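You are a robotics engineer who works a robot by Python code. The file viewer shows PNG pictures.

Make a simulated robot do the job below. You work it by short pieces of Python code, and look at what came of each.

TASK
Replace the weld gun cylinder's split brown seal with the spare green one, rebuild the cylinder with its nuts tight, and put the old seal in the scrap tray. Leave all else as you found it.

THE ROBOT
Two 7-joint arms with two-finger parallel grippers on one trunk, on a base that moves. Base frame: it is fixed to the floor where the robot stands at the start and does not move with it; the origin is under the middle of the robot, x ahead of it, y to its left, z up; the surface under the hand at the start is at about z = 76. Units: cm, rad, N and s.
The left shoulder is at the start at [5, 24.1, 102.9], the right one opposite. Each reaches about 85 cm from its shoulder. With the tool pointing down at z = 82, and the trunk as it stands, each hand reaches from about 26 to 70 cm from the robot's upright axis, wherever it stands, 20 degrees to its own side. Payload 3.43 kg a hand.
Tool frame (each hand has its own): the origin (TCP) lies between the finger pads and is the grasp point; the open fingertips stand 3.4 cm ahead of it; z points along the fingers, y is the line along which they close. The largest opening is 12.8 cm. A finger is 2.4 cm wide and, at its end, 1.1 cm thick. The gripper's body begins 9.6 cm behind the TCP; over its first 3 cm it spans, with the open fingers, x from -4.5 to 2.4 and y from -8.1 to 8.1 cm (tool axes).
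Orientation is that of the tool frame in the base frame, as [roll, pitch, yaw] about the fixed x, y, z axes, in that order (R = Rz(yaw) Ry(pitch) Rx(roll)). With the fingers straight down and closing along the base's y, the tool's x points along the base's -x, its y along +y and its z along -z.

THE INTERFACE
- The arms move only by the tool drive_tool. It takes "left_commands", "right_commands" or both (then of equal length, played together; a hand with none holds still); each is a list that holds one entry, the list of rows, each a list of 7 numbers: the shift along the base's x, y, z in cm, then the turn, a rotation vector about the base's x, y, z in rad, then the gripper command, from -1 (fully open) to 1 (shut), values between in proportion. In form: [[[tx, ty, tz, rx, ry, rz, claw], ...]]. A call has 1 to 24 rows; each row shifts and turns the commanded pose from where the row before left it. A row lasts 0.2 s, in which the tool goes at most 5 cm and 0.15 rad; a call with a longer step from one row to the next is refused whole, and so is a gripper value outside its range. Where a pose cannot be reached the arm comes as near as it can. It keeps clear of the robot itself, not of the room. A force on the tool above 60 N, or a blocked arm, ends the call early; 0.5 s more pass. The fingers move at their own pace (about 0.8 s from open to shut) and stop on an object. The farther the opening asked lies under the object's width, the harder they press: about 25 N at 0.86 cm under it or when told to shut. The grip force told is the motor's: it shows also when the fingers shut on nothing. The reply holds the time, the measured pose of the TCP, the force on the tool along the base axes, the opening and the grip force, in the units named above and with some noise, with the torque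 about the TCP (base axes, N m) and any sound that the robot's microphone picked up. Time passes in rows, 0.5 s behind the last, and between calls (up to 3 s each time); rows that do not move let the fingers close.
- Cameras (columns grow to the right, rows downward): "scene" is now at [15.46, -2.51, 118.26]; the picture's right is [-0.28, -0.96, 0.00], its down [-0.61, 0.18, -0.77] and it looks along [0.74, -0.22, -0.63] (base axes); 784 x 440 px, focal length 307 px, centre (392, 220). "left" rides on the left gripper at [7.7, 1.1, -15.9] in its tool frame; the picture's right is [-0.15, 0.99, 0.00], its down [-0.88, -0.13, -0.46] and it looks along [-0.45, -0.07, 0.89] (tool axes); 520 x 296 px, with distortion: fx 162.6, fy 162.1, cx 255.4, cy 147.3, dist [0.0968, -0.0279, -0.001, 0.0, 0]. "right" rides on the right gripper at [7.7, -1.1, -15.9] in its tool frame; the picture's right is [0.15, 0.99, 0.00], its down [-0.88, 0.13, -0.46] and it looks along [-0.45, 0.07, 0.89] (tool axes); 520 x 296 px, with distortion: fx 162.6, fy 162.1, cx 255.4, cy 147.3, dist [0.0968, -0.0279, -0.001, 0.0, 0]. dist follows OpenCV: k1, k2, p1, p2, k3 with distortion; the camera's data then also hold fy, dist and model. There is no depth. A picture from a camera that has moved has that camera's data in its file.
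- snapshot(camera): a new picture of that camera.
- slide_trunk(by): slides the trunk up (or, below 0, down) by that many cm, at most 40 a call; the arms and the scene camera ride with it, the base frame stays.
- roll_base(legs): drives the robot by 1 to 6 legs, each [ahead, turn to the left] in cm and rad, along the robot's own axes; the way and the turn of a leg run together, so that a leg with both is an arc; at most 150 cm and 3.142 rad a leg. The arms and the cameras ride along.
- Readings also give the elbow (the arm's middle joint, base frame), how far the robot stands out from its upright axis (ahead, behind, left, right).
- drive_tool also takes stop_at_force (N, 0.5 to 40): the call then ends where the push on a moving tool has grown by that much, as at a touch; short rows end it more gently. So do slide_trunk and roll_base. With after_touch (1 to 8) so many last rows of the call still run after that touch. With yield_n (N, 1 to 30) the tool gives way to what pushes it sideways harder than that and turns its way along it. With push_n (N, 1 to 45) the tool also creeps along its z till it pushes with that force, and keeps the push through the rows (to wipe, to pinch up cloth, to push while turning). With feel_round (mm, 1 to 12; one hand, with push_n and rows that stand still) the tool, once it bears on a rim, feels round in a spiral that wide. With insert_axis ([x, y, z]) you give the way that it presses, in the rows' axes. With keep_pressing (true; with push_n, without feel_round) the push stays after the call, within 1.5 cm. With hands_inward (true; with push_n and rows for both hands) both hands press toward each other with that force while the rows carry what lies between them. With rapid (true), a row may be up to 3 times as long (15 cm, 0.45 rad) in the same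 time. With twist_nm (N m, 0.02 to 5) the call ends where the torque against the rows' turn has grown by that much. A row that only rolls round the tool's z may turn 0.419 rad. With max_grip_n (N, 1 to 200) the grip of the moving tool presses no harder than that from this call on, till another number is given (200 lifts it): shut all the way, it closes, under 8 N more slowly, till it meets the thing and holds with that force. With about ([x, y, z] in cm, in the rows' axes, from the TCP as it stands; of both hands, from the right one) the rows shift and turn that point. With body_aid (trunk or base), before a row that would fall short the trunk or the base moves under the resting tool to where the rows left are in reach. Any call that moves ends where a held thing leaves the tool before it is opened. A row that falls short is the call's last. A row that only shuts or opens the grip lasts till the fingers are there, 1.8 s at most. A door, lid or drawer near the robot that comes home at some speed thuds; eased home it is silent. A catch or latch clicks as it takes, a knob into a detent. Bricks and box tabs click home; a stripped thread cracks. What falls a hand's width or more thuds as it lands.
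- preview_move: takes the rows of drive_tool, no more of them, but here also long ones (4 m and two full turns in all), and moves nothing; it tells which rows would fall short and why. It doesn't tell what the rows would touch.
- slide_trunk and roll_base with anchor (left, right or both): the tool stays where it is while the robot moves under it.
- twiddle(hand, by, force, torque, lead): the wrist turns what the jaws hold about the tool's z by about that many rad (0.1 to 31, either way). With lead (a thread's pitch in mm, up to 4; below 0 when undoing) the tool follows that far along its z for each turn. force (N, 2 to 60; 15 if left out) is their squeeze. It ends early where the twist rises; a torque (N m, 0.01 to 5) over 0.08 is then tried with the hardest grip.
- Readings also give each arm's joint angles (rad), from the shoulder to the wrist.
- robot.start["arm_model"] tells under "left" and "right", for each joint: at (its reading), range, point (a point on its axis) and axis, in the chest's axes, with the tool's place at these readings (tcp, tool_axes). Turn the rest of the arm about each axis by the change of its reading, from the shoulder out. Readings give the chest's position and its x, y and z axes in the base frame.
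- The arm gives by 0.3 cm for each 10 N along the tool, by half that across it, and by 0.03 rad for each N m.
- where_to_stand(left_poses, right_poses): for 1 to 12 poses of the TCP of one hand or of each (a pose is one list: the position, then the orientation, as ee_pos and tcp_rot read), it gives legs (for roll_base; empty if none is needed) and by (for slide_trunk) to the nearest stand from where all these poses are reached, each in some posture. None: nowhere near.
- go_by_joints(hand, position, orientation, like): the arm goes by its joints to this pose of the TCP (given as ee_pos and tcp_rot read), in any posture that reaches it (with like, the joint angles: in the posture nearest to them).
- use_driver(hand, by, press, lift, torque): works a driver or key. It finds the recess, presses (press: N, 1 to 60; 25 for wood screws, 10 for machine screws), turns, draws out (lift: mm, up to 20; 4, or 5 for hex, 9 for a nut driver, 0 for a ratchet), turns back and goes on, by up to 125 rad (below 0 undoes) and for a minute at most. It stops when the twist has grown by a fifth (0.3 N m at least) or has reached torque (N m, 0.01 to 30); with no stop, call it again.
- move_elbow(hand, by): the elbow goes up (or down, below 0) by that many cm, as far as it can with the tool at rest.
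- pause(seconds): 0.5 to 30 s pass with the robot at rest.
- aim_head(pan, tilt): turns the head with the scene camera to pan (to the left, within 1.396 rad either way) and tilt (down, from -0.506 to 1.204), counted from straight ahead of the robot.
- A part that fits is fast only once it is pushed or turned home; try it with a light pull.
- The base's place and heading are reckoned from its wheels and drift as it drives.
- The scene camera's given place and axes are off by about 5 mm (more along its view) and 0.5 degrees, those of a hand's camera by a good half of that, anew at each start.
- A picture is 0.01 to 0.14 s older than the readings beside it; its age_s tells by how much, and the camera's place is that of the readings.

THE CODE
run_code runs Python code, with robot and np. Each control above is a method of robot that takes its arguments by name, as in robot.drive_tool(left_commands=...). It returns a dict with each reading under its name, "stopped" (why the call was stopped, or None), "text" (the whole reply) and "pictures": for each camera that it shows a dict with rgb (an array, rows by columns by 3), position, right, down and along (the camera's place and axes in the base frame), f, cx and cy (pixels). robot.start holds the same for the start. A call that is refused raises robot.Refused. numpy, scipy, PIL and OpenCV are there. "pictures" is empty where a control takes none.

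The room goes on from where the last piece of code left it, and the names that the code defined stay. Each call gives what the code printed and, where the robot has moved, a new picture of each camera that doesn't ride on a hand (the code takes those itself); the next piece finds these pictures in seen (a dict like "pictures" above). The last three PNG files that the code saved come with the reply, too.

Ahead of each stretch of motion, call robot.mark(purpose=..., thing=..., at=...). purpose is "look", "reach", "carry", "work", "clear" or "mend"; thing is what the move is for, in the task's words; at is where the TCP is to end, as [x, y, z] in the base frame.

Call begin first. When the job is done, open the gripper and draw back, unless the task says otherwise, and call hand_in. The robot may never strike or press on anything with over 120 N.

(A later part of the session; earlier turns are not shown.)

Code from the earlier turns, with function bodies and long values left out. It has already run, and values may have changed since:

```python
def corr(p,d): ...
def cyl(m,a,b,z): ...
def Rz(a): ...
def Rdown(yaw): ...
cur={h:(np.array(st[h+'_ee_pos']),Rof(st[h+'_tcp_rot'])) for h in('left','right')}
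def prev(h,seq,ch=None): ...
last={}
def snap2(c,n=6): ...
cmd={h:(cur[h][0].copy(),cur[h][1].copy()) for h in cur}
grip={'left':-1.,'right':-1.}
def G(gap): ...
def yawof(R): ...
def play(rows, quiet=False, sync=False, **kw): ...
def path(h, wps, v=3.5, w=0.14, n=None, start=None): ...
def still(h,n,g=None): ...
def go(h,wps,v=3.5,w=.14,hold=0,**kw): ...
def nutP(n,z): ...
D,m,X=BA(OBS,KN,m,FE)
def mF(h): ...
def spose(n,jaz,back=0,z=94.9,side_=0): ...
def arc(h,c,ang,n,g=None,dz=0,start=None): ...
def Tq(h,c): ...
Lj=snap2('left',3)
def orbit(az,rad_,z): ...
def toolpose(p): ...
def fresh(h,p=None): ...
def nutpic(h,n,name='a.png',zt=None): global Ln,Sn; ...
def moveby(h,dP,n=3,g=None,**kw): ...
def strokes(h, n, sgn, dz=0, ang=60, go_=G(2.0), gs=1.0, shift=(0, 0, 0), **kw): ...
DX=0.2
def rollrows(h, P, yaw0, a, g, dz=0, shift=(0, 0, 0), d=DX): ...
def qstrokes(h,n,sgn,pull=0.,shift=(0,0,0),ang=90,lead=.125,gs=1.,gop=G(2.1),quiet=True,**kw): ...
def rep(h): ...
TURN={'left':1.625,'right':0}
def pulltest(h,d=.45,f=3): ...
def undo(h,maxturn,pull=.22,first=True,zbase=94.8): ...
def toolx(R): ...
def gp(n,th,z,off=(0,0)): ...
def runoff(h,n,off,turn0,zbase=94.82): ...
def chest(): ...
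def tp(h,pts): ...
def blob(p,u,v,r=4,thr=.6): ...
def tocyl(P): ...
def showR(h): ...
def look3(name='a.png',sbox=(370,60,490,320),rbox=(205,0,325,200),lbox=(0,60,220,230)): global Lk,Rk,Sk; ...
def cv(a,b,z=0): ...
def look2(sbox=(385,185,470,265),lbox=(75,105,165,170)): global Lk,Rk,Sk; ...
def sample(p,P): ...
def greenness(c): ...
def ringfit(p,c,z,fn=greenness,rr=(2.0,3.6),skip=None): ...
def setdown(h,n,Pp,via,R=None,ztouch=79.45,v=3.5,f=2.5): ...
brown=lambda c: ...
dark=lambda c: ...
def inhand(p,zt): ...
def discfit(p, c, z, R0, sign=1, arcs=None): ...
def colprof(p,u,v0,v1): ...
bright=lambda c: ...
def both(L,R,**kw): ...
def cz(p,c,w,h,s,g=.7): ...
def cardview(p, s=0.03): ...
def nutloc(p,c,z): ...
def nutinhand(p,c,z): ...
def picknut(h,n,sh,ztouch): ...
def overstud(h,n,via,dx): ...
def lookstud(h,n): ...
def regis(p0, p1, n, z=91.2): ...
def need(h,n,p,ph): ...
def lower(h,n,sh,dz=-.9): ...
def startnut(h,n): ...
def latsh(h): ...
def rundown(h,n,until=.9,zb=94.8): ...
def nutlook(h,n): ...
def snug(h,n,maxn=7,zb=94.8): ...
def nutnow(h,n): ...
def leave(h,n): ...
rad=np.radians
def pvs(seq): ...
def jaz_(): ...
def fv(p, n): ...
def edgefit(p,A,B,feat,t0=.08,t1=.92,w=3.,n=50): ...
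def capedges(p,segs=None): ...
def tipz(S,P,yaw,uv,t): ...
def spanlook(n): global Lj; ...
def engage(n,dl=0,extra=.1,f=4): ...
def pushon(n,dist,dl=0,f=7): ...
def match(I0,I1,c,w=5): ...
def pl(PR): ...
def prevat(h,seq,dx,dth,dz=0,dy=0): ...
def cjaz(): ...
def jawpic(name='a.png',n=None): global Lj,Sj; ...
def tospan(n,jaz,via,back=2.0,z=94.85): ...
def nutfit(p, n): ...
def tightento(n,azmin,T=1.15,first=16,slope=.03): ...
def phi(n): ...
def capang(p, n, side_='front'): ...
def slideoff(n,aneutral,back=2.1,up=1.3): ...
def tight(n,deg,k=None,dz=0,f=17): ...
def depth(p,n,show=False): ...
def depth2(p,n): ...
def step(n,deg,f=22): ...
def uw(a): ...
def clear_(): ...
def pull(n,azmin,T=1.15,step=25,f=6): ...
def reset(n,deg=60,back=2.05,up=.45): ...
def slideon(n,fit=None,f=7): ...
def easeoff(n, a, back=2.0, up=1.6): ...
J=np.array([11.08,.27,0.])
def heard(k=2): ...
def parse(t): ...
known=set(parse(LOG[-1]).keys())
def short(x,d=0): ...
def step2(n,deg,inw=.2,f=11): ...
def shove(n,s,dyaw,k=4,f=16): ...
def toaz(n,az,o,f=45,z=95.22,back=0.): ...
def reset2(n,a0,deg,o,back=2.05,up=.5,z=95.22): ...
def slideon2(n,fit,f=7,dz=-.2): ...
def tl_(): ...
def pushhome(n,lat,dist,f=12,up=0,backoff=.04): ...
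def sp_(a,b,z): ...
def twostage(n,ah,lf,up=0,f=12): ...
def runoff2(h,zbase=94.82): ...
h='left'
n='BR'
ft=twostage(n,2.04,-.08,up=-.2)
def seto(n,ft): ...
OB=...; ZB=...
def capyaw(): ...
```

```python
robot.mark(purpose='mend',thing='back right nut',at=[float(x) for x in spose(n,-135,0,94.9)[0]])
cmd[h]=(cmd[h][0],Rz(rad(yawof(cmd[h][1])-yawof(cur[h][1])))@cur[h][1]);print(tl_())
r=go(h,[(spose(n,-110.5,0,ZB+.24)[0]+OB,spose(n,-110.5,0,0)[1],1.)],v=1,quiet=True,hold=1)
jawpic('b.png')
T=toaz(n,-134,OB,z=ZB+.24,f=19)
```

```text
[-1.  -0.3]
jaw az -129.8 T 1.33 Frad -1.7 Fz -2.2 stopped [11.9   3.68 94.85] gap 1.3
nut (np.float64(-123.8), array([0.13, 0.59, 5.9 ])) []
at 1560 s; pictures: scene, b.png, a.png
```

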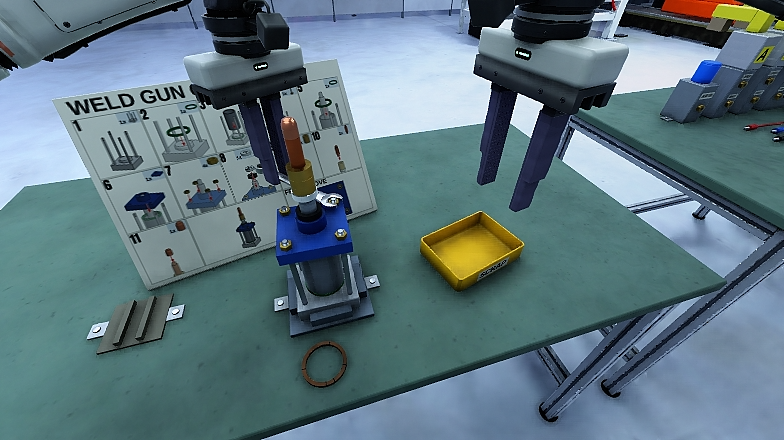

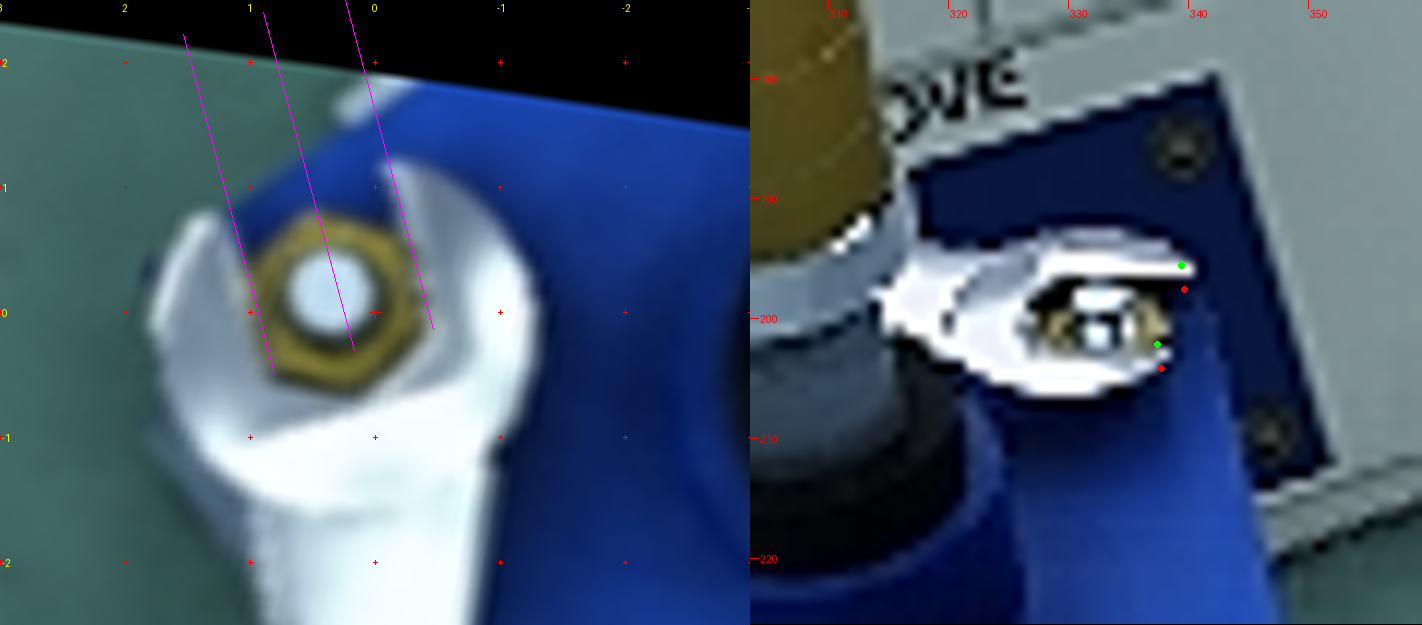

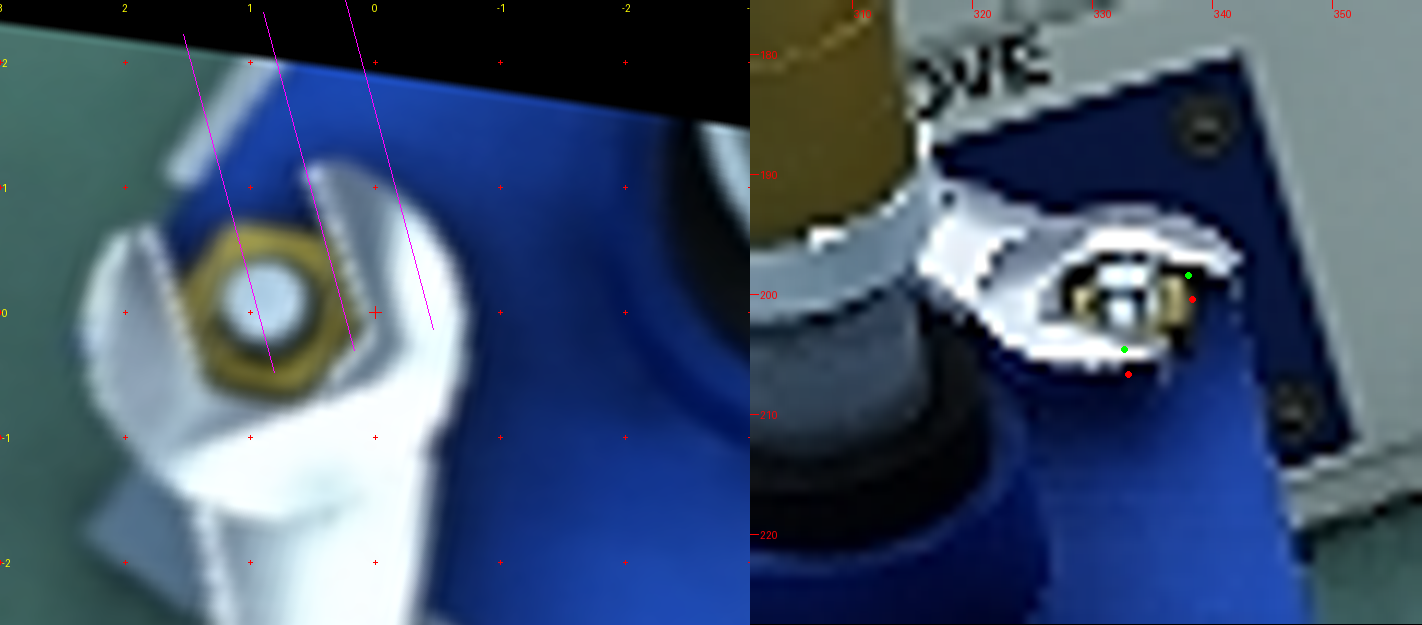

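```python
cmd[h]=(cmd[h][0],Rz(rad(yawof(cmd[h][1])-yawof(cur[h][1])))@cur[h][1])
def hold_(n,az,o,z): P,R=spose(n,az,0,z);return P+o,R,1.
r=go(h,[hold_(n,-123.5,OB,ZB+.1)],v=.8,w=.05,quiet=True,hold=3);print('neutral T %.2f'%-Tq(h,nutP(n,0)),np.round(mF(h),1),tl_())
jawpic('b.png');fresh(h,Lj);print(phi(n),'cap',capyaw())
c=cmd[h][0]+Rz(rad(yawof(cmd[h][1])))@J
r=play({h:arc(h,c,rad(10),14)+still(h,2,1.)},stop_at_force=3.5,quiet=True)
print('stopped' if r['stopped'] else 'free',r['stopped'] and r['stopped'][:20],'az %.1f T %.2f'%(jaz_(),-Tq(h,nutP(n,0))),np.round(mF(h),1))
jawpic('a.png');fresh(h,Lj);print(phi(n),'cap',capyaw())
```

```text
neutral T -0.01 [ 1.9  1.1 -0.3] [0.4 0.4]
(np.float64(-122.5), array([0.01, 0.08, 1.91])) cap -0.6
free None az -114.4 T -0.23 [ 4.6 -0.1 -1.5]
(np.float64(-116.5), array([ 0.04,  0.03, -2.08])) cap -0.7
at 1565 s; pictures: scene, b.png, a.png
```

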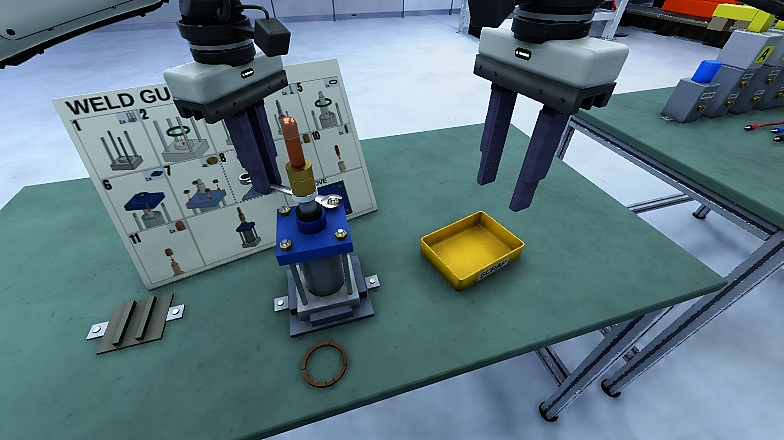

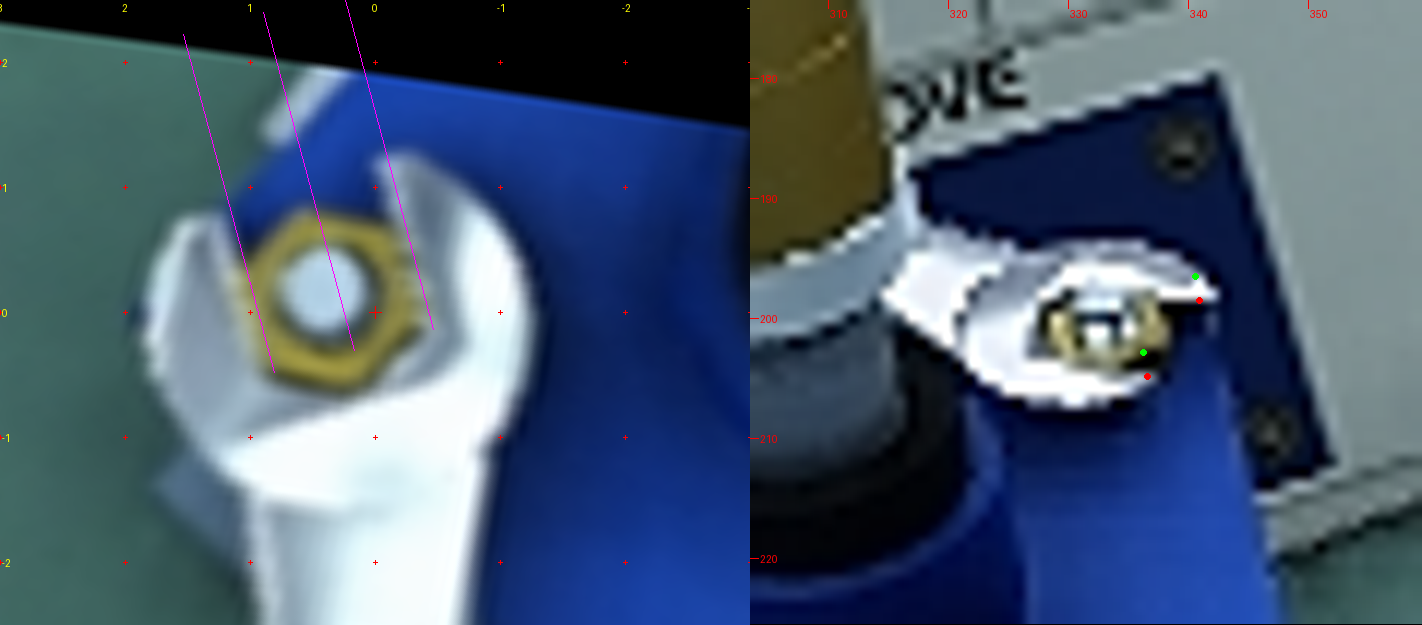

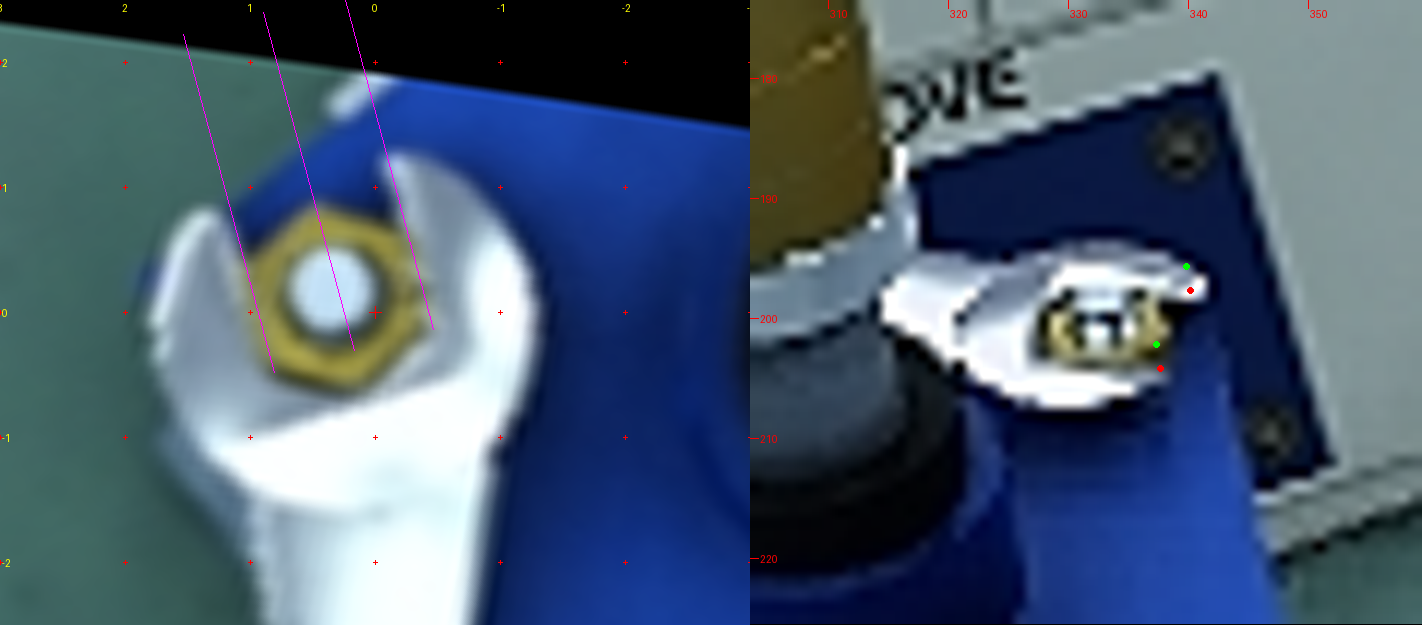

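```python
h='left';n='BR'
def spo(n,a,b,z,o): P,R=spose(n,a,b,z);return P+o,R,1.
cmd[h]=(cmd[h][0],Rz(rad(yawof(cmd[h][1])-yawof(cur[h][1])))@cur[h][1])
a0=-116.5-.5+(cjaz()-jaz_())
WAIT=spo('BL',-85,8,97,0)
robot.mark(purpose='clear',thing='back right nut',at=[float(x) for x in WAIT[0]])
r=go(h,[spo(n,a0,.05,ZB+.1,OB),spo(n,a0,1.3,ZB+.2,OB),spo(n,a0,2.2,95.8,OB)],v=1.6,quiet=True,stop_at_force=10)
print('stopped' if r['stopped'] else '',tocyl(cur[h][0]),np.round(mF(h),1))
if not r['stopped']:
    Rr_=Rdown(rad(123.5)+m['psi']);Pr_=nutP('BR',97.6)-DX*toolx(Rr_)
    rl=path('left',[spo(n,-114,5,96.9,0),spo('BL',-98,4,97,0),WAIT],v=3.5)
    rr=path('right',[(cyl(m,0,-13,98.2),Rdown(rad(112)+m['psi']),G(3.2)),(Pr_,Rr_,G(2.3))],v=3.)
    lead=4;N_=max(len(rl),len(rr)+lead)+1
    rl+=still('left',N_-len(rl),1.);rr=still('right',lead,grip['right'])+rr;rr+=still('right',N_-len(rr),rr[-1][6])
    robot.mark(purpose='mend',thing='back right nut',at=[float(x) for x in Pr_])
    r=play({'left':rl,'right':rr},quiet=True)
    print(r['stopped'],[ln for ln in r['text'].split('\n') if ln.split(': ')[0] not in known and 'mean' not in ln])
    for hh in('left','right'): print(hh,tocyl(cur[hh][0]),'err',np.round(cur[hh][0]-cmd[hh][0],2),'yaw',round(yawof(cur[hh][1])-np.degrees(m['psi']),1))
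    h='right';p=snap2(h,3);P,R=toolpose(p);Ns={}
    for nn in ('FL','FR','BL'):
        N2,an2,w2=nutloc(p,nutP(nn,0),91.85);Ns[nn]=tocyl(N2);print(nn,tocyl(N2),an2,w2)
    print('BR',Ns['FR']+Ns['BL']-Ns['FL'],' hand point',tocyl(P+DX*toolx(R)))
    for yy in (90,180):
        Rq=Rdown(m['psi']+rad(yy));print(prev('right',[(nutP('BR',94.85)-DX*toolx(Rq),Rq)])['text'][:200])
```

```text
[11.26  6.85 95.77] [ 0.7 -0.5 -1.1]
None ["right joints allow a turn about the tool's z of: [4.363, -1.571]"]
left [ 4.29 22.18 96.82] err [ 0.01 -0.06 -0.18] yaw 259.1
right [ 3.36 -3.26 97.56] err [-0.    0.22 -0.04] yaw 123.5
FL [-3.38  3.35 91.85] 1.5 0.58
FR [-3.49 -3.22 91.85] 19.6 0.57
BL [ 3.21  3.24 91.85] 31.0 0.58
BR [ 3.1  -3.33 91.85]  hand point [ 3.07 -3.22 97.71]
every row is in reach
every row is in reach
at 1570 s; pictures: scene
```

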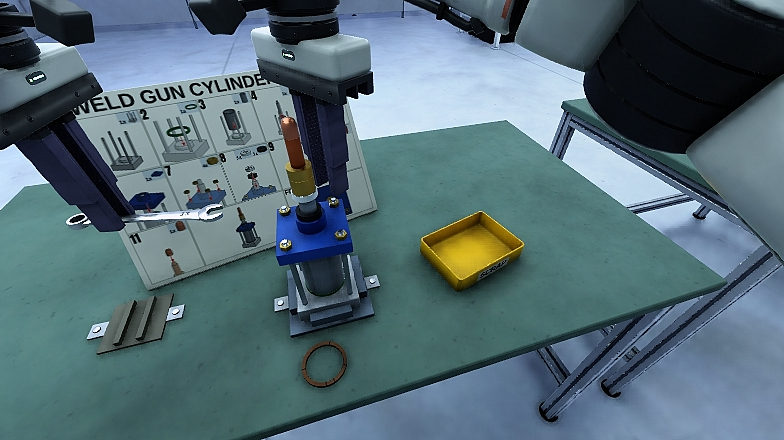

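```python
h='right';n='BR'
robot.mark(purpose='mend',thing='back right nut',at=[float(x) for x in nutP(n,95.5)])
dP=cv(.03,-.1,0)+[0,0,-2.78]
r=play({h:[list(dP/4)+[0,0,0,G(2.1)]]*4},stop_at_force=4,quiet=True)
print(r['stopped'],tocyl(cur[h][0]),np.round(mF(h),1))
if not r['stopped']:
    y=np.radians(yawof(cmd[h][1]))
    r=play({h:[[0,0,0,0,0,0,1.]]+rollrows(h,None,y,rad(56.5),1.,.02)+still(h,2,1.)},quiet=True);TURN[h]=62.5/360;rep(h)
    if np.abs(mF(h)).max()<7 and last[h+'_finger_gap']<1.3: print(runoff2(h))
    nutlook(h,n)
```

```text
None [ 3.43 -3.38 94.75] [ 0.7  0.2 -0.5]
t1573.2 turns0.17 cam[ 53.91 -18.19  94.94] cam-cmd[-0.09  0.02  0.1 ] rd-cmd[-0.08  0.14  0.04] F[-3.02 -0.48  0.06] Mz-0.01 gap1.22  
t1580.2 turns0.67 cam[ 53.78 -18.25  94.83] cam-cmd[-0.17 -0.02 -0.02] rd-cmd[-0.07  0.16  0.08] F[-3.82 -0.67  0.43] Mz0.01 gap1.22  
t1587.2 turns1.17 cam[ 53.78 -18.19  94.87] cam-cmd[-0.11  0.04 -0.09] rd-cmd[-0.04  0.19  0.11] F[-1.5  -0.83  0.12] Mz0.02 gap1.22  
t1594.2 turns1.67 cam[ 53.82 -18.3   95.09] cam-cmd[-0.05 -0.06  0.03] rd-cmd[-0.05  0.16  0.02] F[-0.58 -0.74  0.38] Mz-0.01 gap1.22  
t1602.0 turns2.17 cam[ 53.87 -18.24  95.05] cam-cmd[ 0.01  0.01 -0.04] rd-cmd[-0.03  0.17  0.01] F[-0.23 -0.2  -0.48] Mz-0.02 gap1.22  
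t1608.9 turns2.67 cam[ 53.85 -18.32  95.38] cam-cmd[-0.01 -0.06  0.2 ] rd-cmd[0.02 0.14 0.03] F[ 1.35 -1.72  0.09] Mz0.02 gap1.22  
t1616.5 turns3.17 cam[ 53.88 -18.33  95.41] cam-cmd[-0.   -0.05  0.27] rd-cmd[0.03 0.15 0.09] F[-0.26 -1.21  0.07] Mz0.0 gap1.22  
t1623.5 turns3.67 cam[ 53.93 -18.2   95.16] cam-cmd[0.06 0.1  0.05] rd-cmd[0.03 0.05 0.06] F[-2.   -1.14 -0.4 ] Mz0.02 gap1.22  
t1630.1 turns4.17 cam[ 53.9  -18.29  95.47] cam-cmd[0.06 0.03 0.24] rd-cmd[-0.02  0.15  0.23] F[ 0.47 -0.47 -0.2 ] Mz0.03 gap1.2  
t1633.9 turns4.42 cam[ 53.81 -18.2   95.48] cam-cmd[-0.04  0.13 -0.  ] rd-cmd[-0.02  0.14 -0.04] F[ 0.15 -0.05 -4.29] Mz0.04 gap1.39  
t1638.0 turns4.67 cam[ 53.83 -18.23  95.4 ] cam-cmd[-0.02  0.1  -0.11] rd-cmd[-0.07  0.17 -0.07] F[-1.89 -1.98 -3.43] Mz0.03 gap1.21  
t1642.1 turns4.92 cam[ 53.84 -18.37  95.49] cam-cmd[ 0.02 -0.01 -0.06] rd-cmd[ 0.01  0.18 -0.11] F[ 1.4  -1.29 -3.33] Mz0.0 gap1.37  
t1646.1 turns5.17 cam[ 53.85 -18.21  95.63] cam-cmd[0.   0.16 0.06] rd-cmd[0.05 0.26 0.1 ] F[ 0.22  0.   -0.02] Mz0.03 gap1.22  
no pull
at 1646 s; pictures: scene, a.png
```

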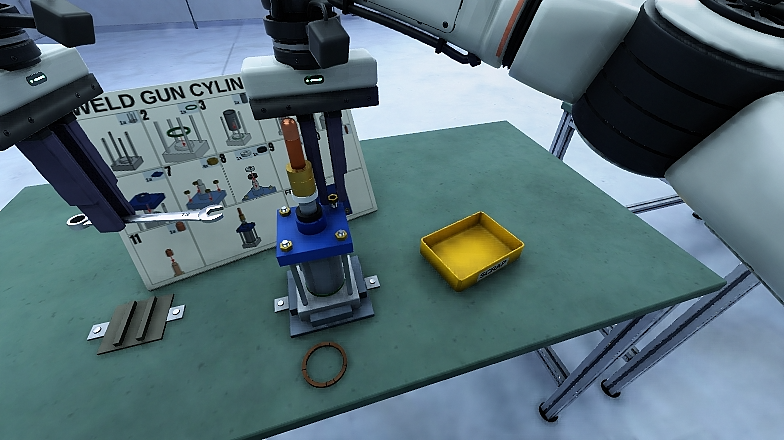

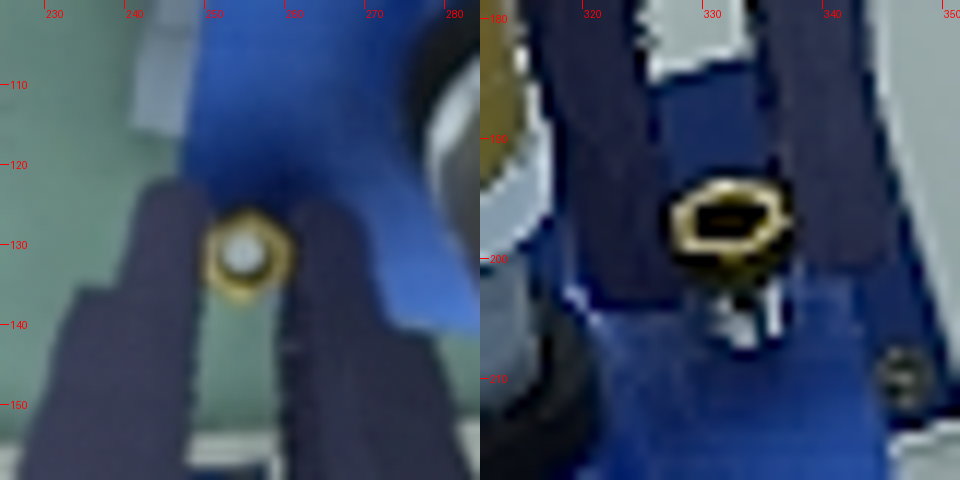

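```python
def restart(h,n):
    r=play({h:[[0,0,.1,0,0,0,1.]]*2+still(h,2,1.)},stop_at_force=3,quiet=True);print('lift',bool(r['stopped']),tocyl(cur[h][0]),np.round(mF(h),1))
    if r['stopped']: return 'held'
    r=play({h:[[0,0,-.08,0,0,0,1.]]*11+still(h,2,1.)},stop_at_force=2.5,quiet=True);print('lower',bool(r['stopped']),tocyl(cur[h][0]),np.round(mF(h),1))
    return 'touch' if r['stopped'] else 'none'
print(restart(h,n));print('cam z',toolpose(snap2(h,2))[0][2]);nutlook(h,n)
```

```text
lift False [ 3.43 -3.31 95.79] [ 0.2 -0.4 -0.2]
lower True [ 3.35 -3.26 95.37] [-0.4  0.5  0.7]
touch
cam z 95.46023187129009
at 1649 s; pictures: scene, a.png
```

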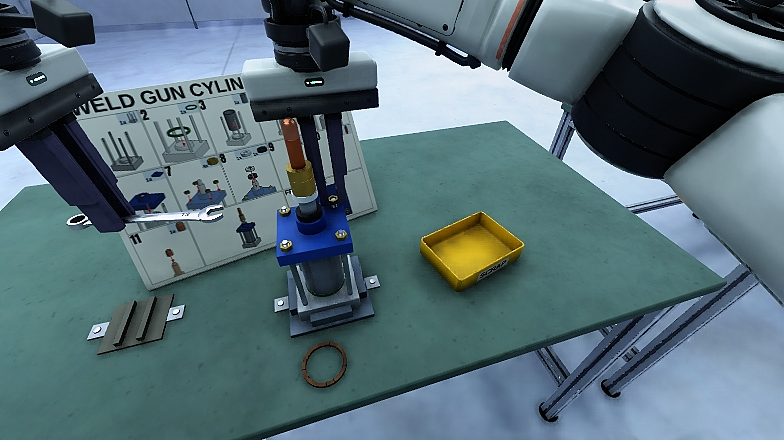

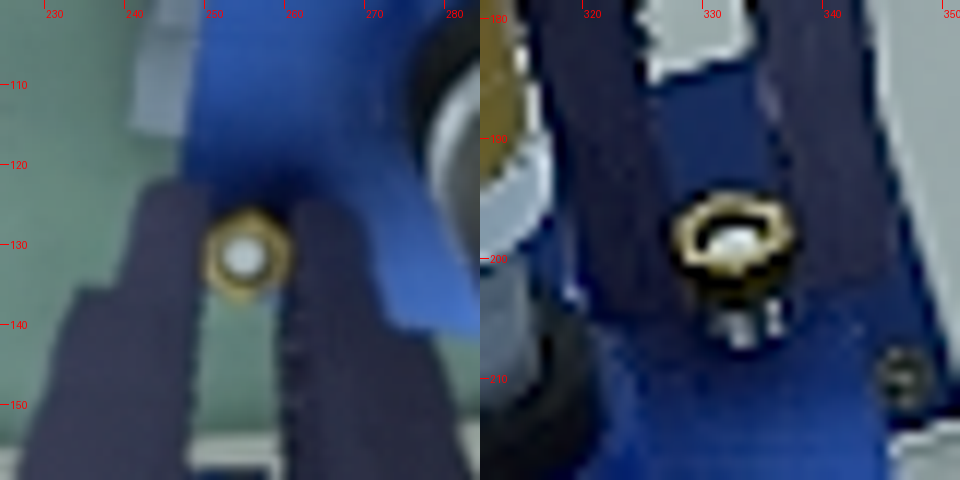

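```python
robot.mark(purpose='work',thing='back right nut',at=[float(x) for x in nutP(n,94.8)])
y=np.radians(yawof(cmd[h][1]))
r=play({h:[[0,0,-.1,0,0,0,1.]]+rollrows(h,None,y,-np.pi/2,1.,-.04)+still(h,2,1.)},quiet=True);TURN[h]=5-.25;rep(h)
if np.abs(mF(h)).max()<8:
    s_=rundown(h,n,until=.3);print(s_)
    if s_=='near': print(snug(h,n,maxn=4))
    print('yaw',round(yawof(cur[h][1])-np.degrees(m['psi']),1),last[h+'_moment'],last[h+'_finger_gap']);nutlook(h,n)
```

```text
t1650.8 turns4.75 cam[ 53.63 -18.23  95.36] cam-cmd[ 0.02 -0.05  0.13] rd-cmd[ 0.04 -0.17  0.15] F[ 1.25 -0.38  2.65] Mz0.01 gap1.22  
t1658.4 turns4.25 cam[ 53.53 -18.18  95.21] cam-cmd[-0.09  0.    0.02] rd-cmd[ 0.15 -0.09  0.07] F[-0.1   0.54  0.5 ] Mz-0.04 gap1.22  
t1665.4 turns3.75 cam[ 53.56 -18.37  95.1 ] cam-cmd[-0.07 -0.19 -0.08] rd-cmd[ 0.13 -0.14  0.06] F[ 0.18 -2.29 -0.12] Mz0.0 gap1.22  
t1672.4 turns3.25 cam[ 53.52 -18.18  95.15] cam-cmd[-0.11  0.03 -0.05] rd-cmd[ 0.14 -0.06  0.07] F[0.78 0.9  0.3 ] Mz-0.04 gap1.22  
t1679.7 turns2.75 cam[ 53.57 -18.33  95.24] cam-cmd[-0.07 -0.13  0.07] rd-cmd[ 0.14 -0.08  0.05] F[-0.65  0.21 -0.11] Mz0.06 gap1.22  
t1687.3 turns2.25 cam[ 53.71 -18.25  95.  ] cam-cmd[ 0.08 -0.06 -0.05] rd-cmd[ 0.03 -0.15 -0.1 ] F[-1.28  0.72  0.3 ] Mz-0.01 gap1.22  
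t1694.1 turns1.75 cam[ 53.59 -18.17  94.94] cam-cmd[-0.02  0.01 -0.09] rd-cmd[ 0.02 -0.18 -0.06] F[ 1.22 -0.85  0.5 ] Mz0.02 gap1.23  
t1700.8 turns1.25 cam[ 53.6  -18.16  94.89] cam-cmd[-0.03  0.04 -0.12] rd-cmd[ 0.01 -0.15 -0.09] F[-0.18 -0.12  0.29] Mz-0.02 gap1.23  
t1708.2 turns0.75 cam[ 53.57 -18.28  94.86] cam-cmd[-0.06 -0.08 -0.12] rd-cmd[ 0.02  0.02 -0.05] F[ 0.42 -0.1   0.39] Mz-0.04 gap1.23  
t1715.8 turns0.25 cam[ 53.58 -18.31  94.82] cam-cmd[-0.06 -0.11 -0.12] rd-cmd[-0.06 -0.22 -0.2 ] F[ 0.53  0.22 -0.11] Mz0.02 gap1.24  
near
t1720.5 turns0.00 cam[ 53.66 -18.32  94.9 ] cam-cmd[ 0.02 -0.13 -0.01] rd-cmd[ 0.04 -0.21  0.12] F[-0.79  0.18  0.21] Mz0.01 gap1.34  
t1723.6 turns-0.25 cam[ 53.69 -18.23  94.73] cam-cmd[-0.21 -0.03  0.06] rd-cmd[0. 0. 0.] F[1.  0.9 0.3] Mz-0.03 gap1.32 stopped in row 9 (right hand): the torque grew by the amount asked; the commanded pose is now the measured one 
snug
yaw 165.0 [0.03, -0.06, -0.03] 1.32
at 1724 s; pictures: scene, a.png
```

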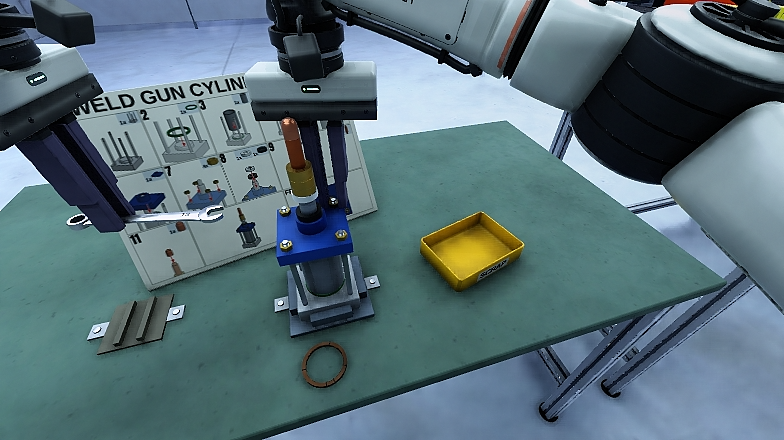

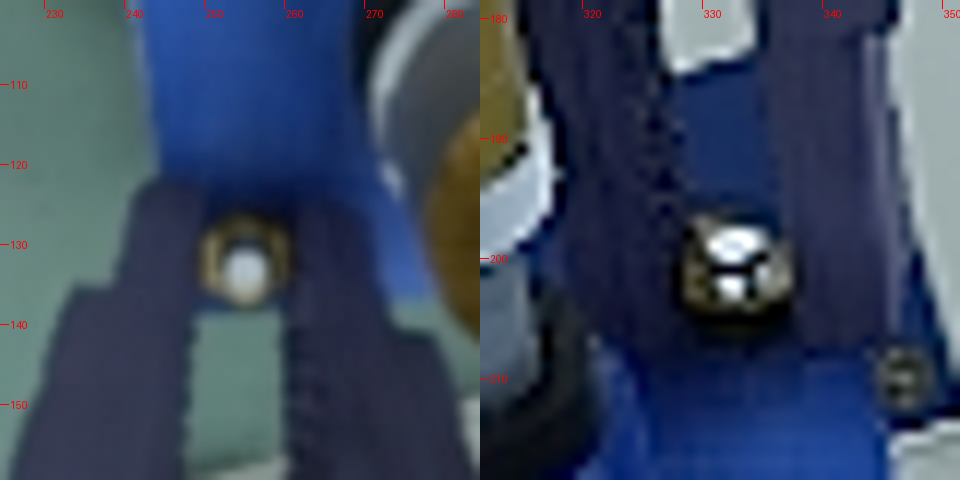

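```python
h='right'
r=leave(h,n);print(tocyl(cur[h][0]))
Rw_=Rdown(rad(165)+m['psi']);Pw_=cyl(m,-5,-24,98)
rr=path('right',[(cyl(m,2,-9,98.2),None,G(3)),(Pw_,Rw_,G(5))],v=3.5)
tgt=spo('BR',-122.5,2.0,94.85,OB)
cmd['left']=(cmd['left'][0],Rz(rad(yawof(cmd['left'][1])-yawof(cur['left'][1])))@cur['left'][1])
rl=path('left',[spo('BL',-98,4,97,0),spo('BR',-116,5.5,96.7,0),spo('BR',-122,2.5,95.6,OB),tgt],v=3.)
lead=4;N_=max(len(rr),len(rl)+lead)+2
rl=still('left',lead,1.)+rl;rl+=still('left',N_-len(rl),1.);rr+=still('right',N_-len(rr),rr[-1][6])
robot.mark(purpose='reach',thing='back right nut',at=[float(x) for x in tgt[0]])
r=play({'left':rl,'right':rr},quiet=True);print(r['stopped'])
h='left';print(tocyl(cur[h][0]),np.round(mF(h),1),tl_())
spanlook(n);ft=nutfit(Lj,n);print(np.round(ft,2))
```

```text
[ 3.48 -3.51 97.33]
None
[12.4   5.87 94.79] [-0.  -0.  -0.9] [-0.  -0.2]
cam [12.34  5.94 94.79] jaw az -123.5 err [1.93 0.19]
[1.94 0.09 0.91]
at 1729 s; pictures: scene, a.png
```

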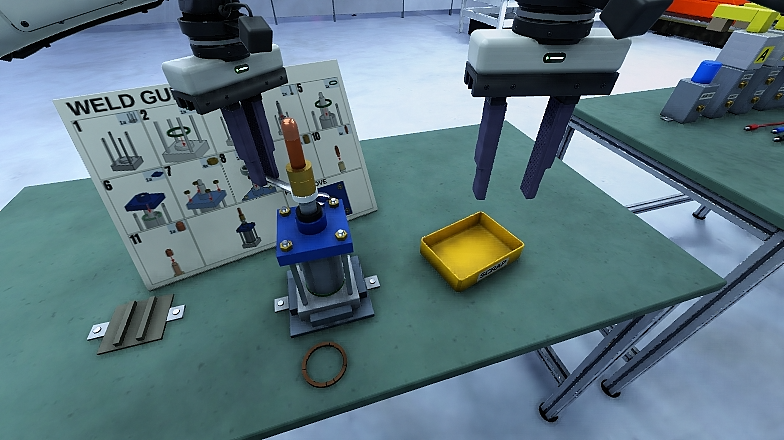

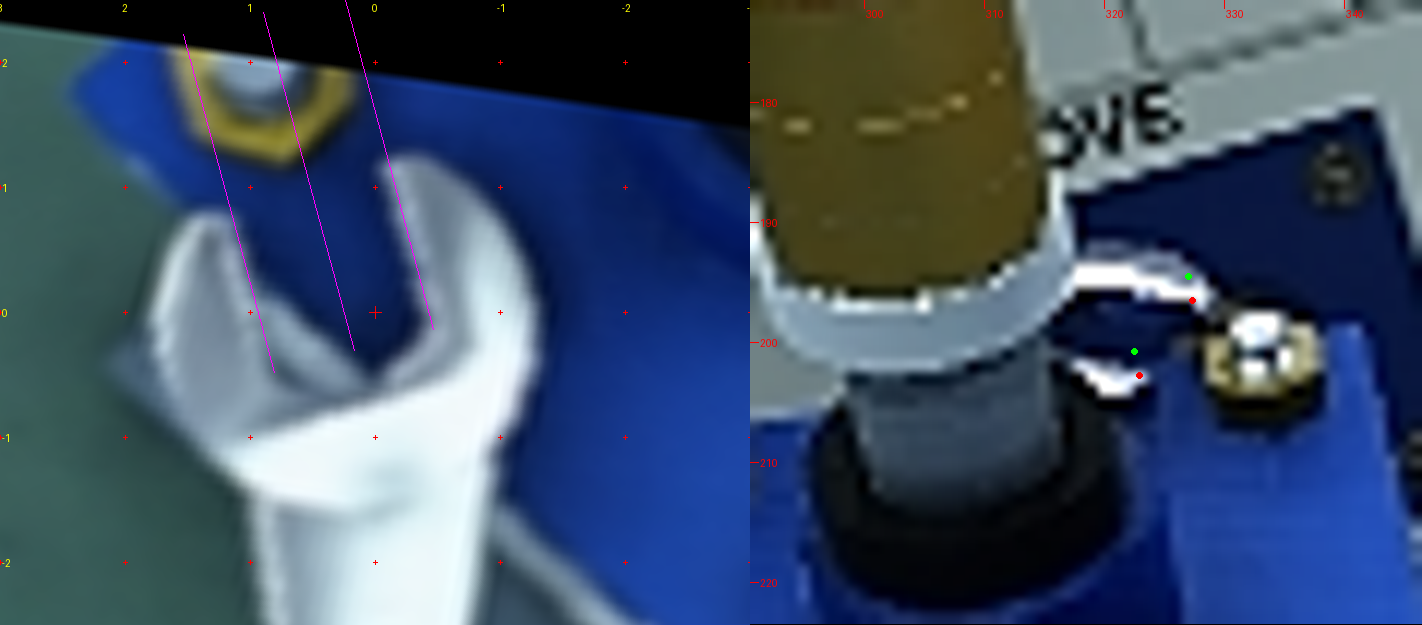

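```python
robot.mark(purpose='work',thing='back right nut',at=[float(x) for x in spose(n,-150,0,94.9)[0]])
ft=twostage(n,1.94,.07,up=.05)
if abs(ft[0])<.2 and abs(ft[1])<.2:
    OB=seto(n,ft);ZB=cmd[h][0][2];print('OB',OB,ZB)
    T=toaz(n,-140,OB,z=ZB,f=15)
```

```text
[11.35  4.1  94.75] [ 1.4  0.5 -0.4] [0.  0.1]
cam [11.3   4.23 94.82] jaw az -123.4 err [-0.08  0.07]
[0.   0.03 0.02]
OB [-0.02  0.02  0.  ] 94.89999999999999
jaw az -140.7 T 0.16 Frad -0.0 Fz -0.3  [13.1   1.47 94.74] gap 1.21
nut (np.float64(-138.1), array([0.03, 0.08, 2.41])) []
at 1734 s; pictures: scene, a.png
```

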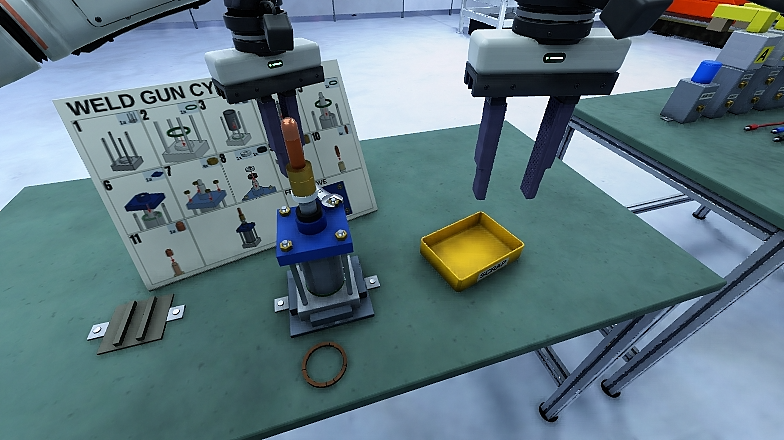

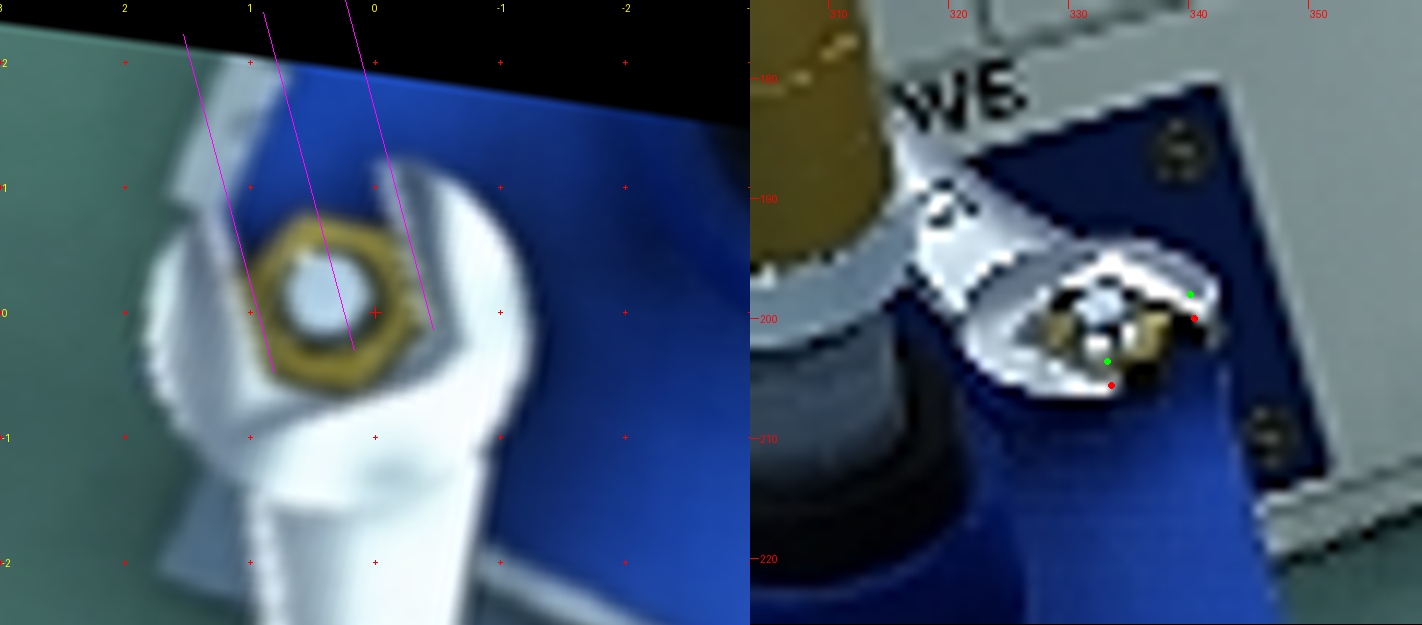

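```python
T=toaz(n,-168,OB,z=ZB,f=14)
if not last.get('stopped'):
    a0=cjaz();rows=arc(h,cmd[h][0]+Rz(rad(yawof(cmd[h][1])))@J,rad(-24),9)
    r=play({h:rows+still(h,3,1.)},quiet=True,stop_at_force=14)
    print('stopped' if r['stopped'] else '','az %.1f T %.2f'%(jaz_(),-Tq(h,nutP(n,0))),np.round(mF(h),1),tocyl(cur[h][0]),last[h+'_finger_gap'])
    jawpic('a.png');fresh(h,Lj);print(phi(n))
```

```text
jaw az -168.9 T 0.57 Frad -4.3 Fz -1.3  [14.31 -3.79 94.79] gap 1.22
nut (np.float64(-164.2), array([0.06, 0.15, 4.69])) []
 az 167.7 T 1.02 [-0.3  5.8 -1.1] [13.39 -8.04 94.76] 1.25
(np.float64(171.9), array([0.07, 0.26, 4.12]))
at 1739 s; pictures: scene, a.png
```

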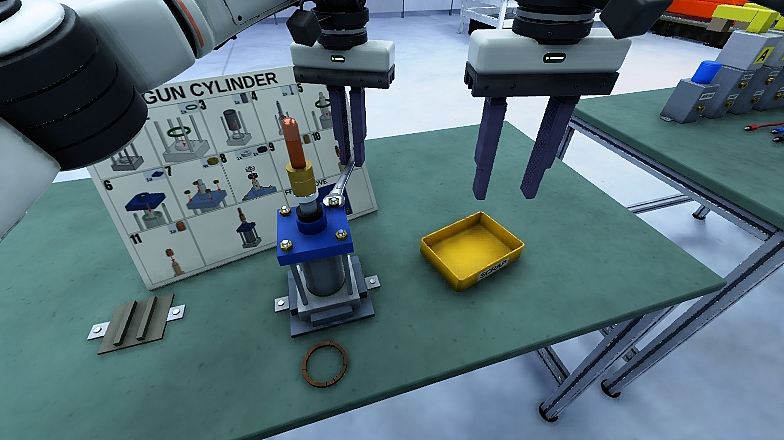

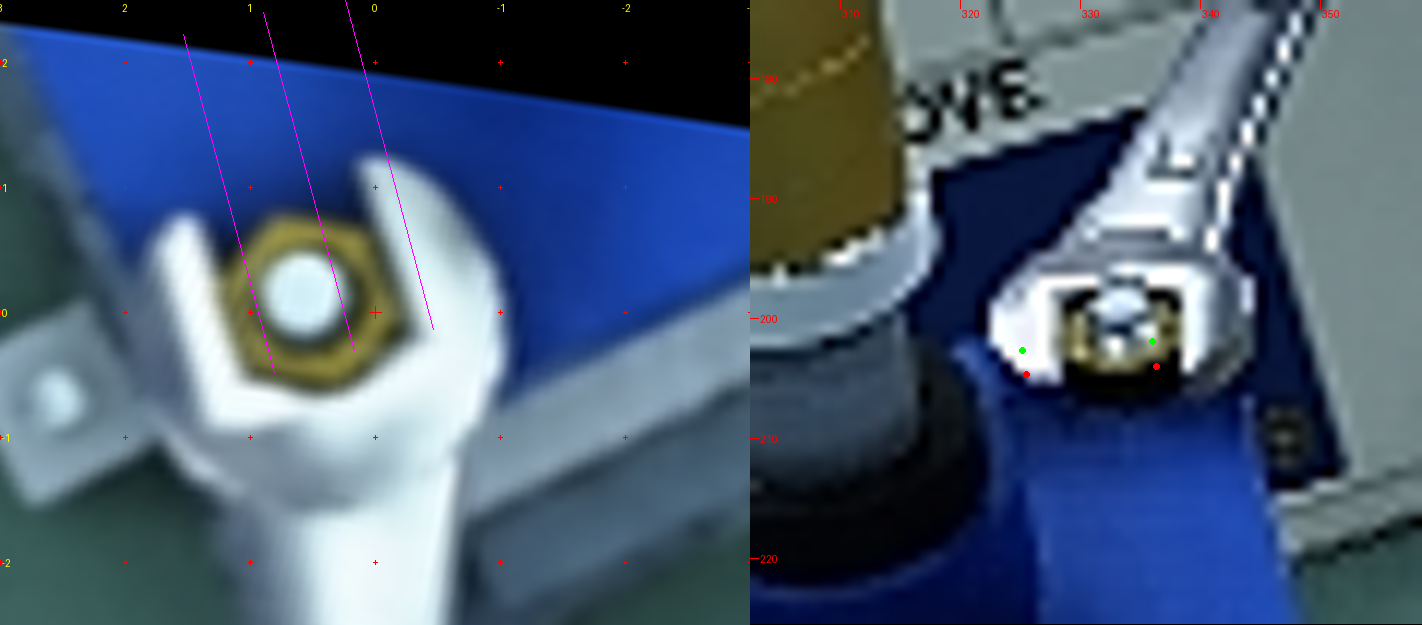

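```python
print(cjaz())
T=toaz(n,172.3,OB,z=ZB)
if abs(T)<.35:
    a0=jaz_()+nutfit(Lj,n)[2]-.5+(cjaz()-jaz_());print('a0',a0,tl_())
    robot.mark(purpose='work',thing='back right nut',at=[float(x) for x in spose(n,a0+60,2,94.9)[0]])
    cmd[h]=(cmd[h][0],Rz(rad(yawof(cmd[h][1])-yawof(cur[h][1])))@cur[h][1])
    ft=reset2(n,a0,60,OB,z=ZB-.05,back=1.95,up=.35);print(tl_())
```

```text
168.0
jaw az 171.3 T 0.03 Frad 0.1 Fz -0.6  [13.71 -7.58 94.63] gap 1.21
nut (np.float64(171.7), array([0.23, 0.09, 0.29])) []
a0 172.08558187355948 [0.2 0. ]
 [13.25  4.95 94.8 ] [ 0.   0.4 -1. ]
cam [13.13  4.87 95.06] jaw az -129.0 err [1.77 0.12]
[ 1.97  0.07 -0.99]
[-0.3 -0.5]
at 1747 s; pictures: scene, a.png
```

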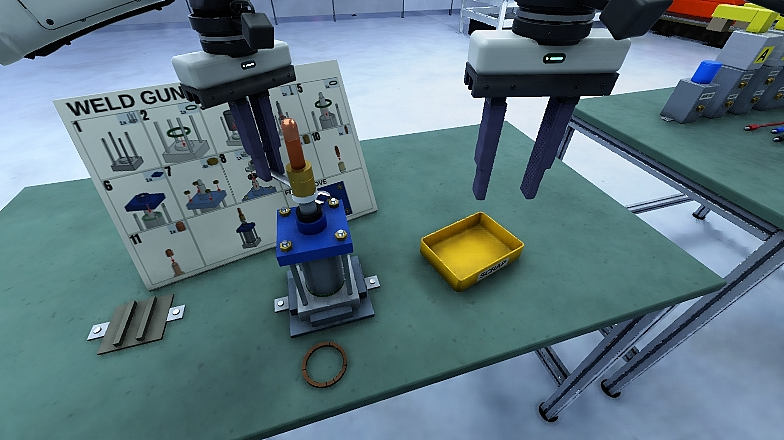

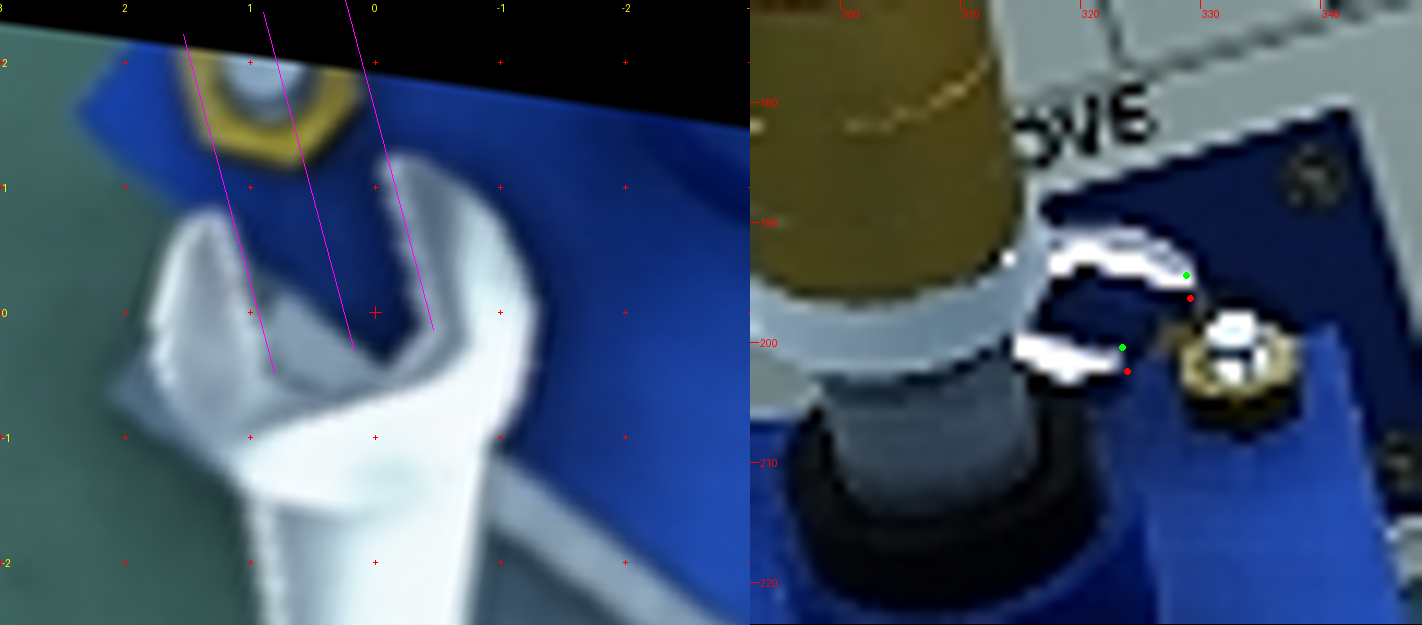

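```python
robot.mark(purpose='work',thing='back right nut',at=[float(x) for x in spose(n,-185,0,94.85)[0]])
ft=twostage(n,1.97,.04,up=-.1)
if abs(ft[0])<.2 and abs(ft[1])<.2:
    ZB=cmd[h][0][2];print(ZB)
    T=toaz(n,-158,OB,z=ZB,f=24,back=-.05)
    if not last.get('stopped') and T<1.9: T=toaz(n,-179,OB,z=ZB,f=14,back=-.1)
```

```text
[12.11  3.34 94.71] [ 0.7  1.1 -0.7] [-0.   0.7]
cam [11.85  3.35 94.93] jaw az -129.0 err [-0.22  0.15]
[ 0.08  0.05 -0.01]
94.9
jaw az -157.9 T 1.38 Frad -1.7 Fz 0.8  [14.19 -1.53 94.82] gap 1.24
nut (np.float64(-153.1), array([0.1 , 0.26, 4.7 ])) []
jaw az -178.4 T 1.72 Frad -3.7 Fz -0.1  [14.09 -5.31 94.79] gap 1.29
nut (np.float64(-173.1), array([0.14, 0.44, 5.29])) []
at 1756 s; pictures: scene, a.png
```

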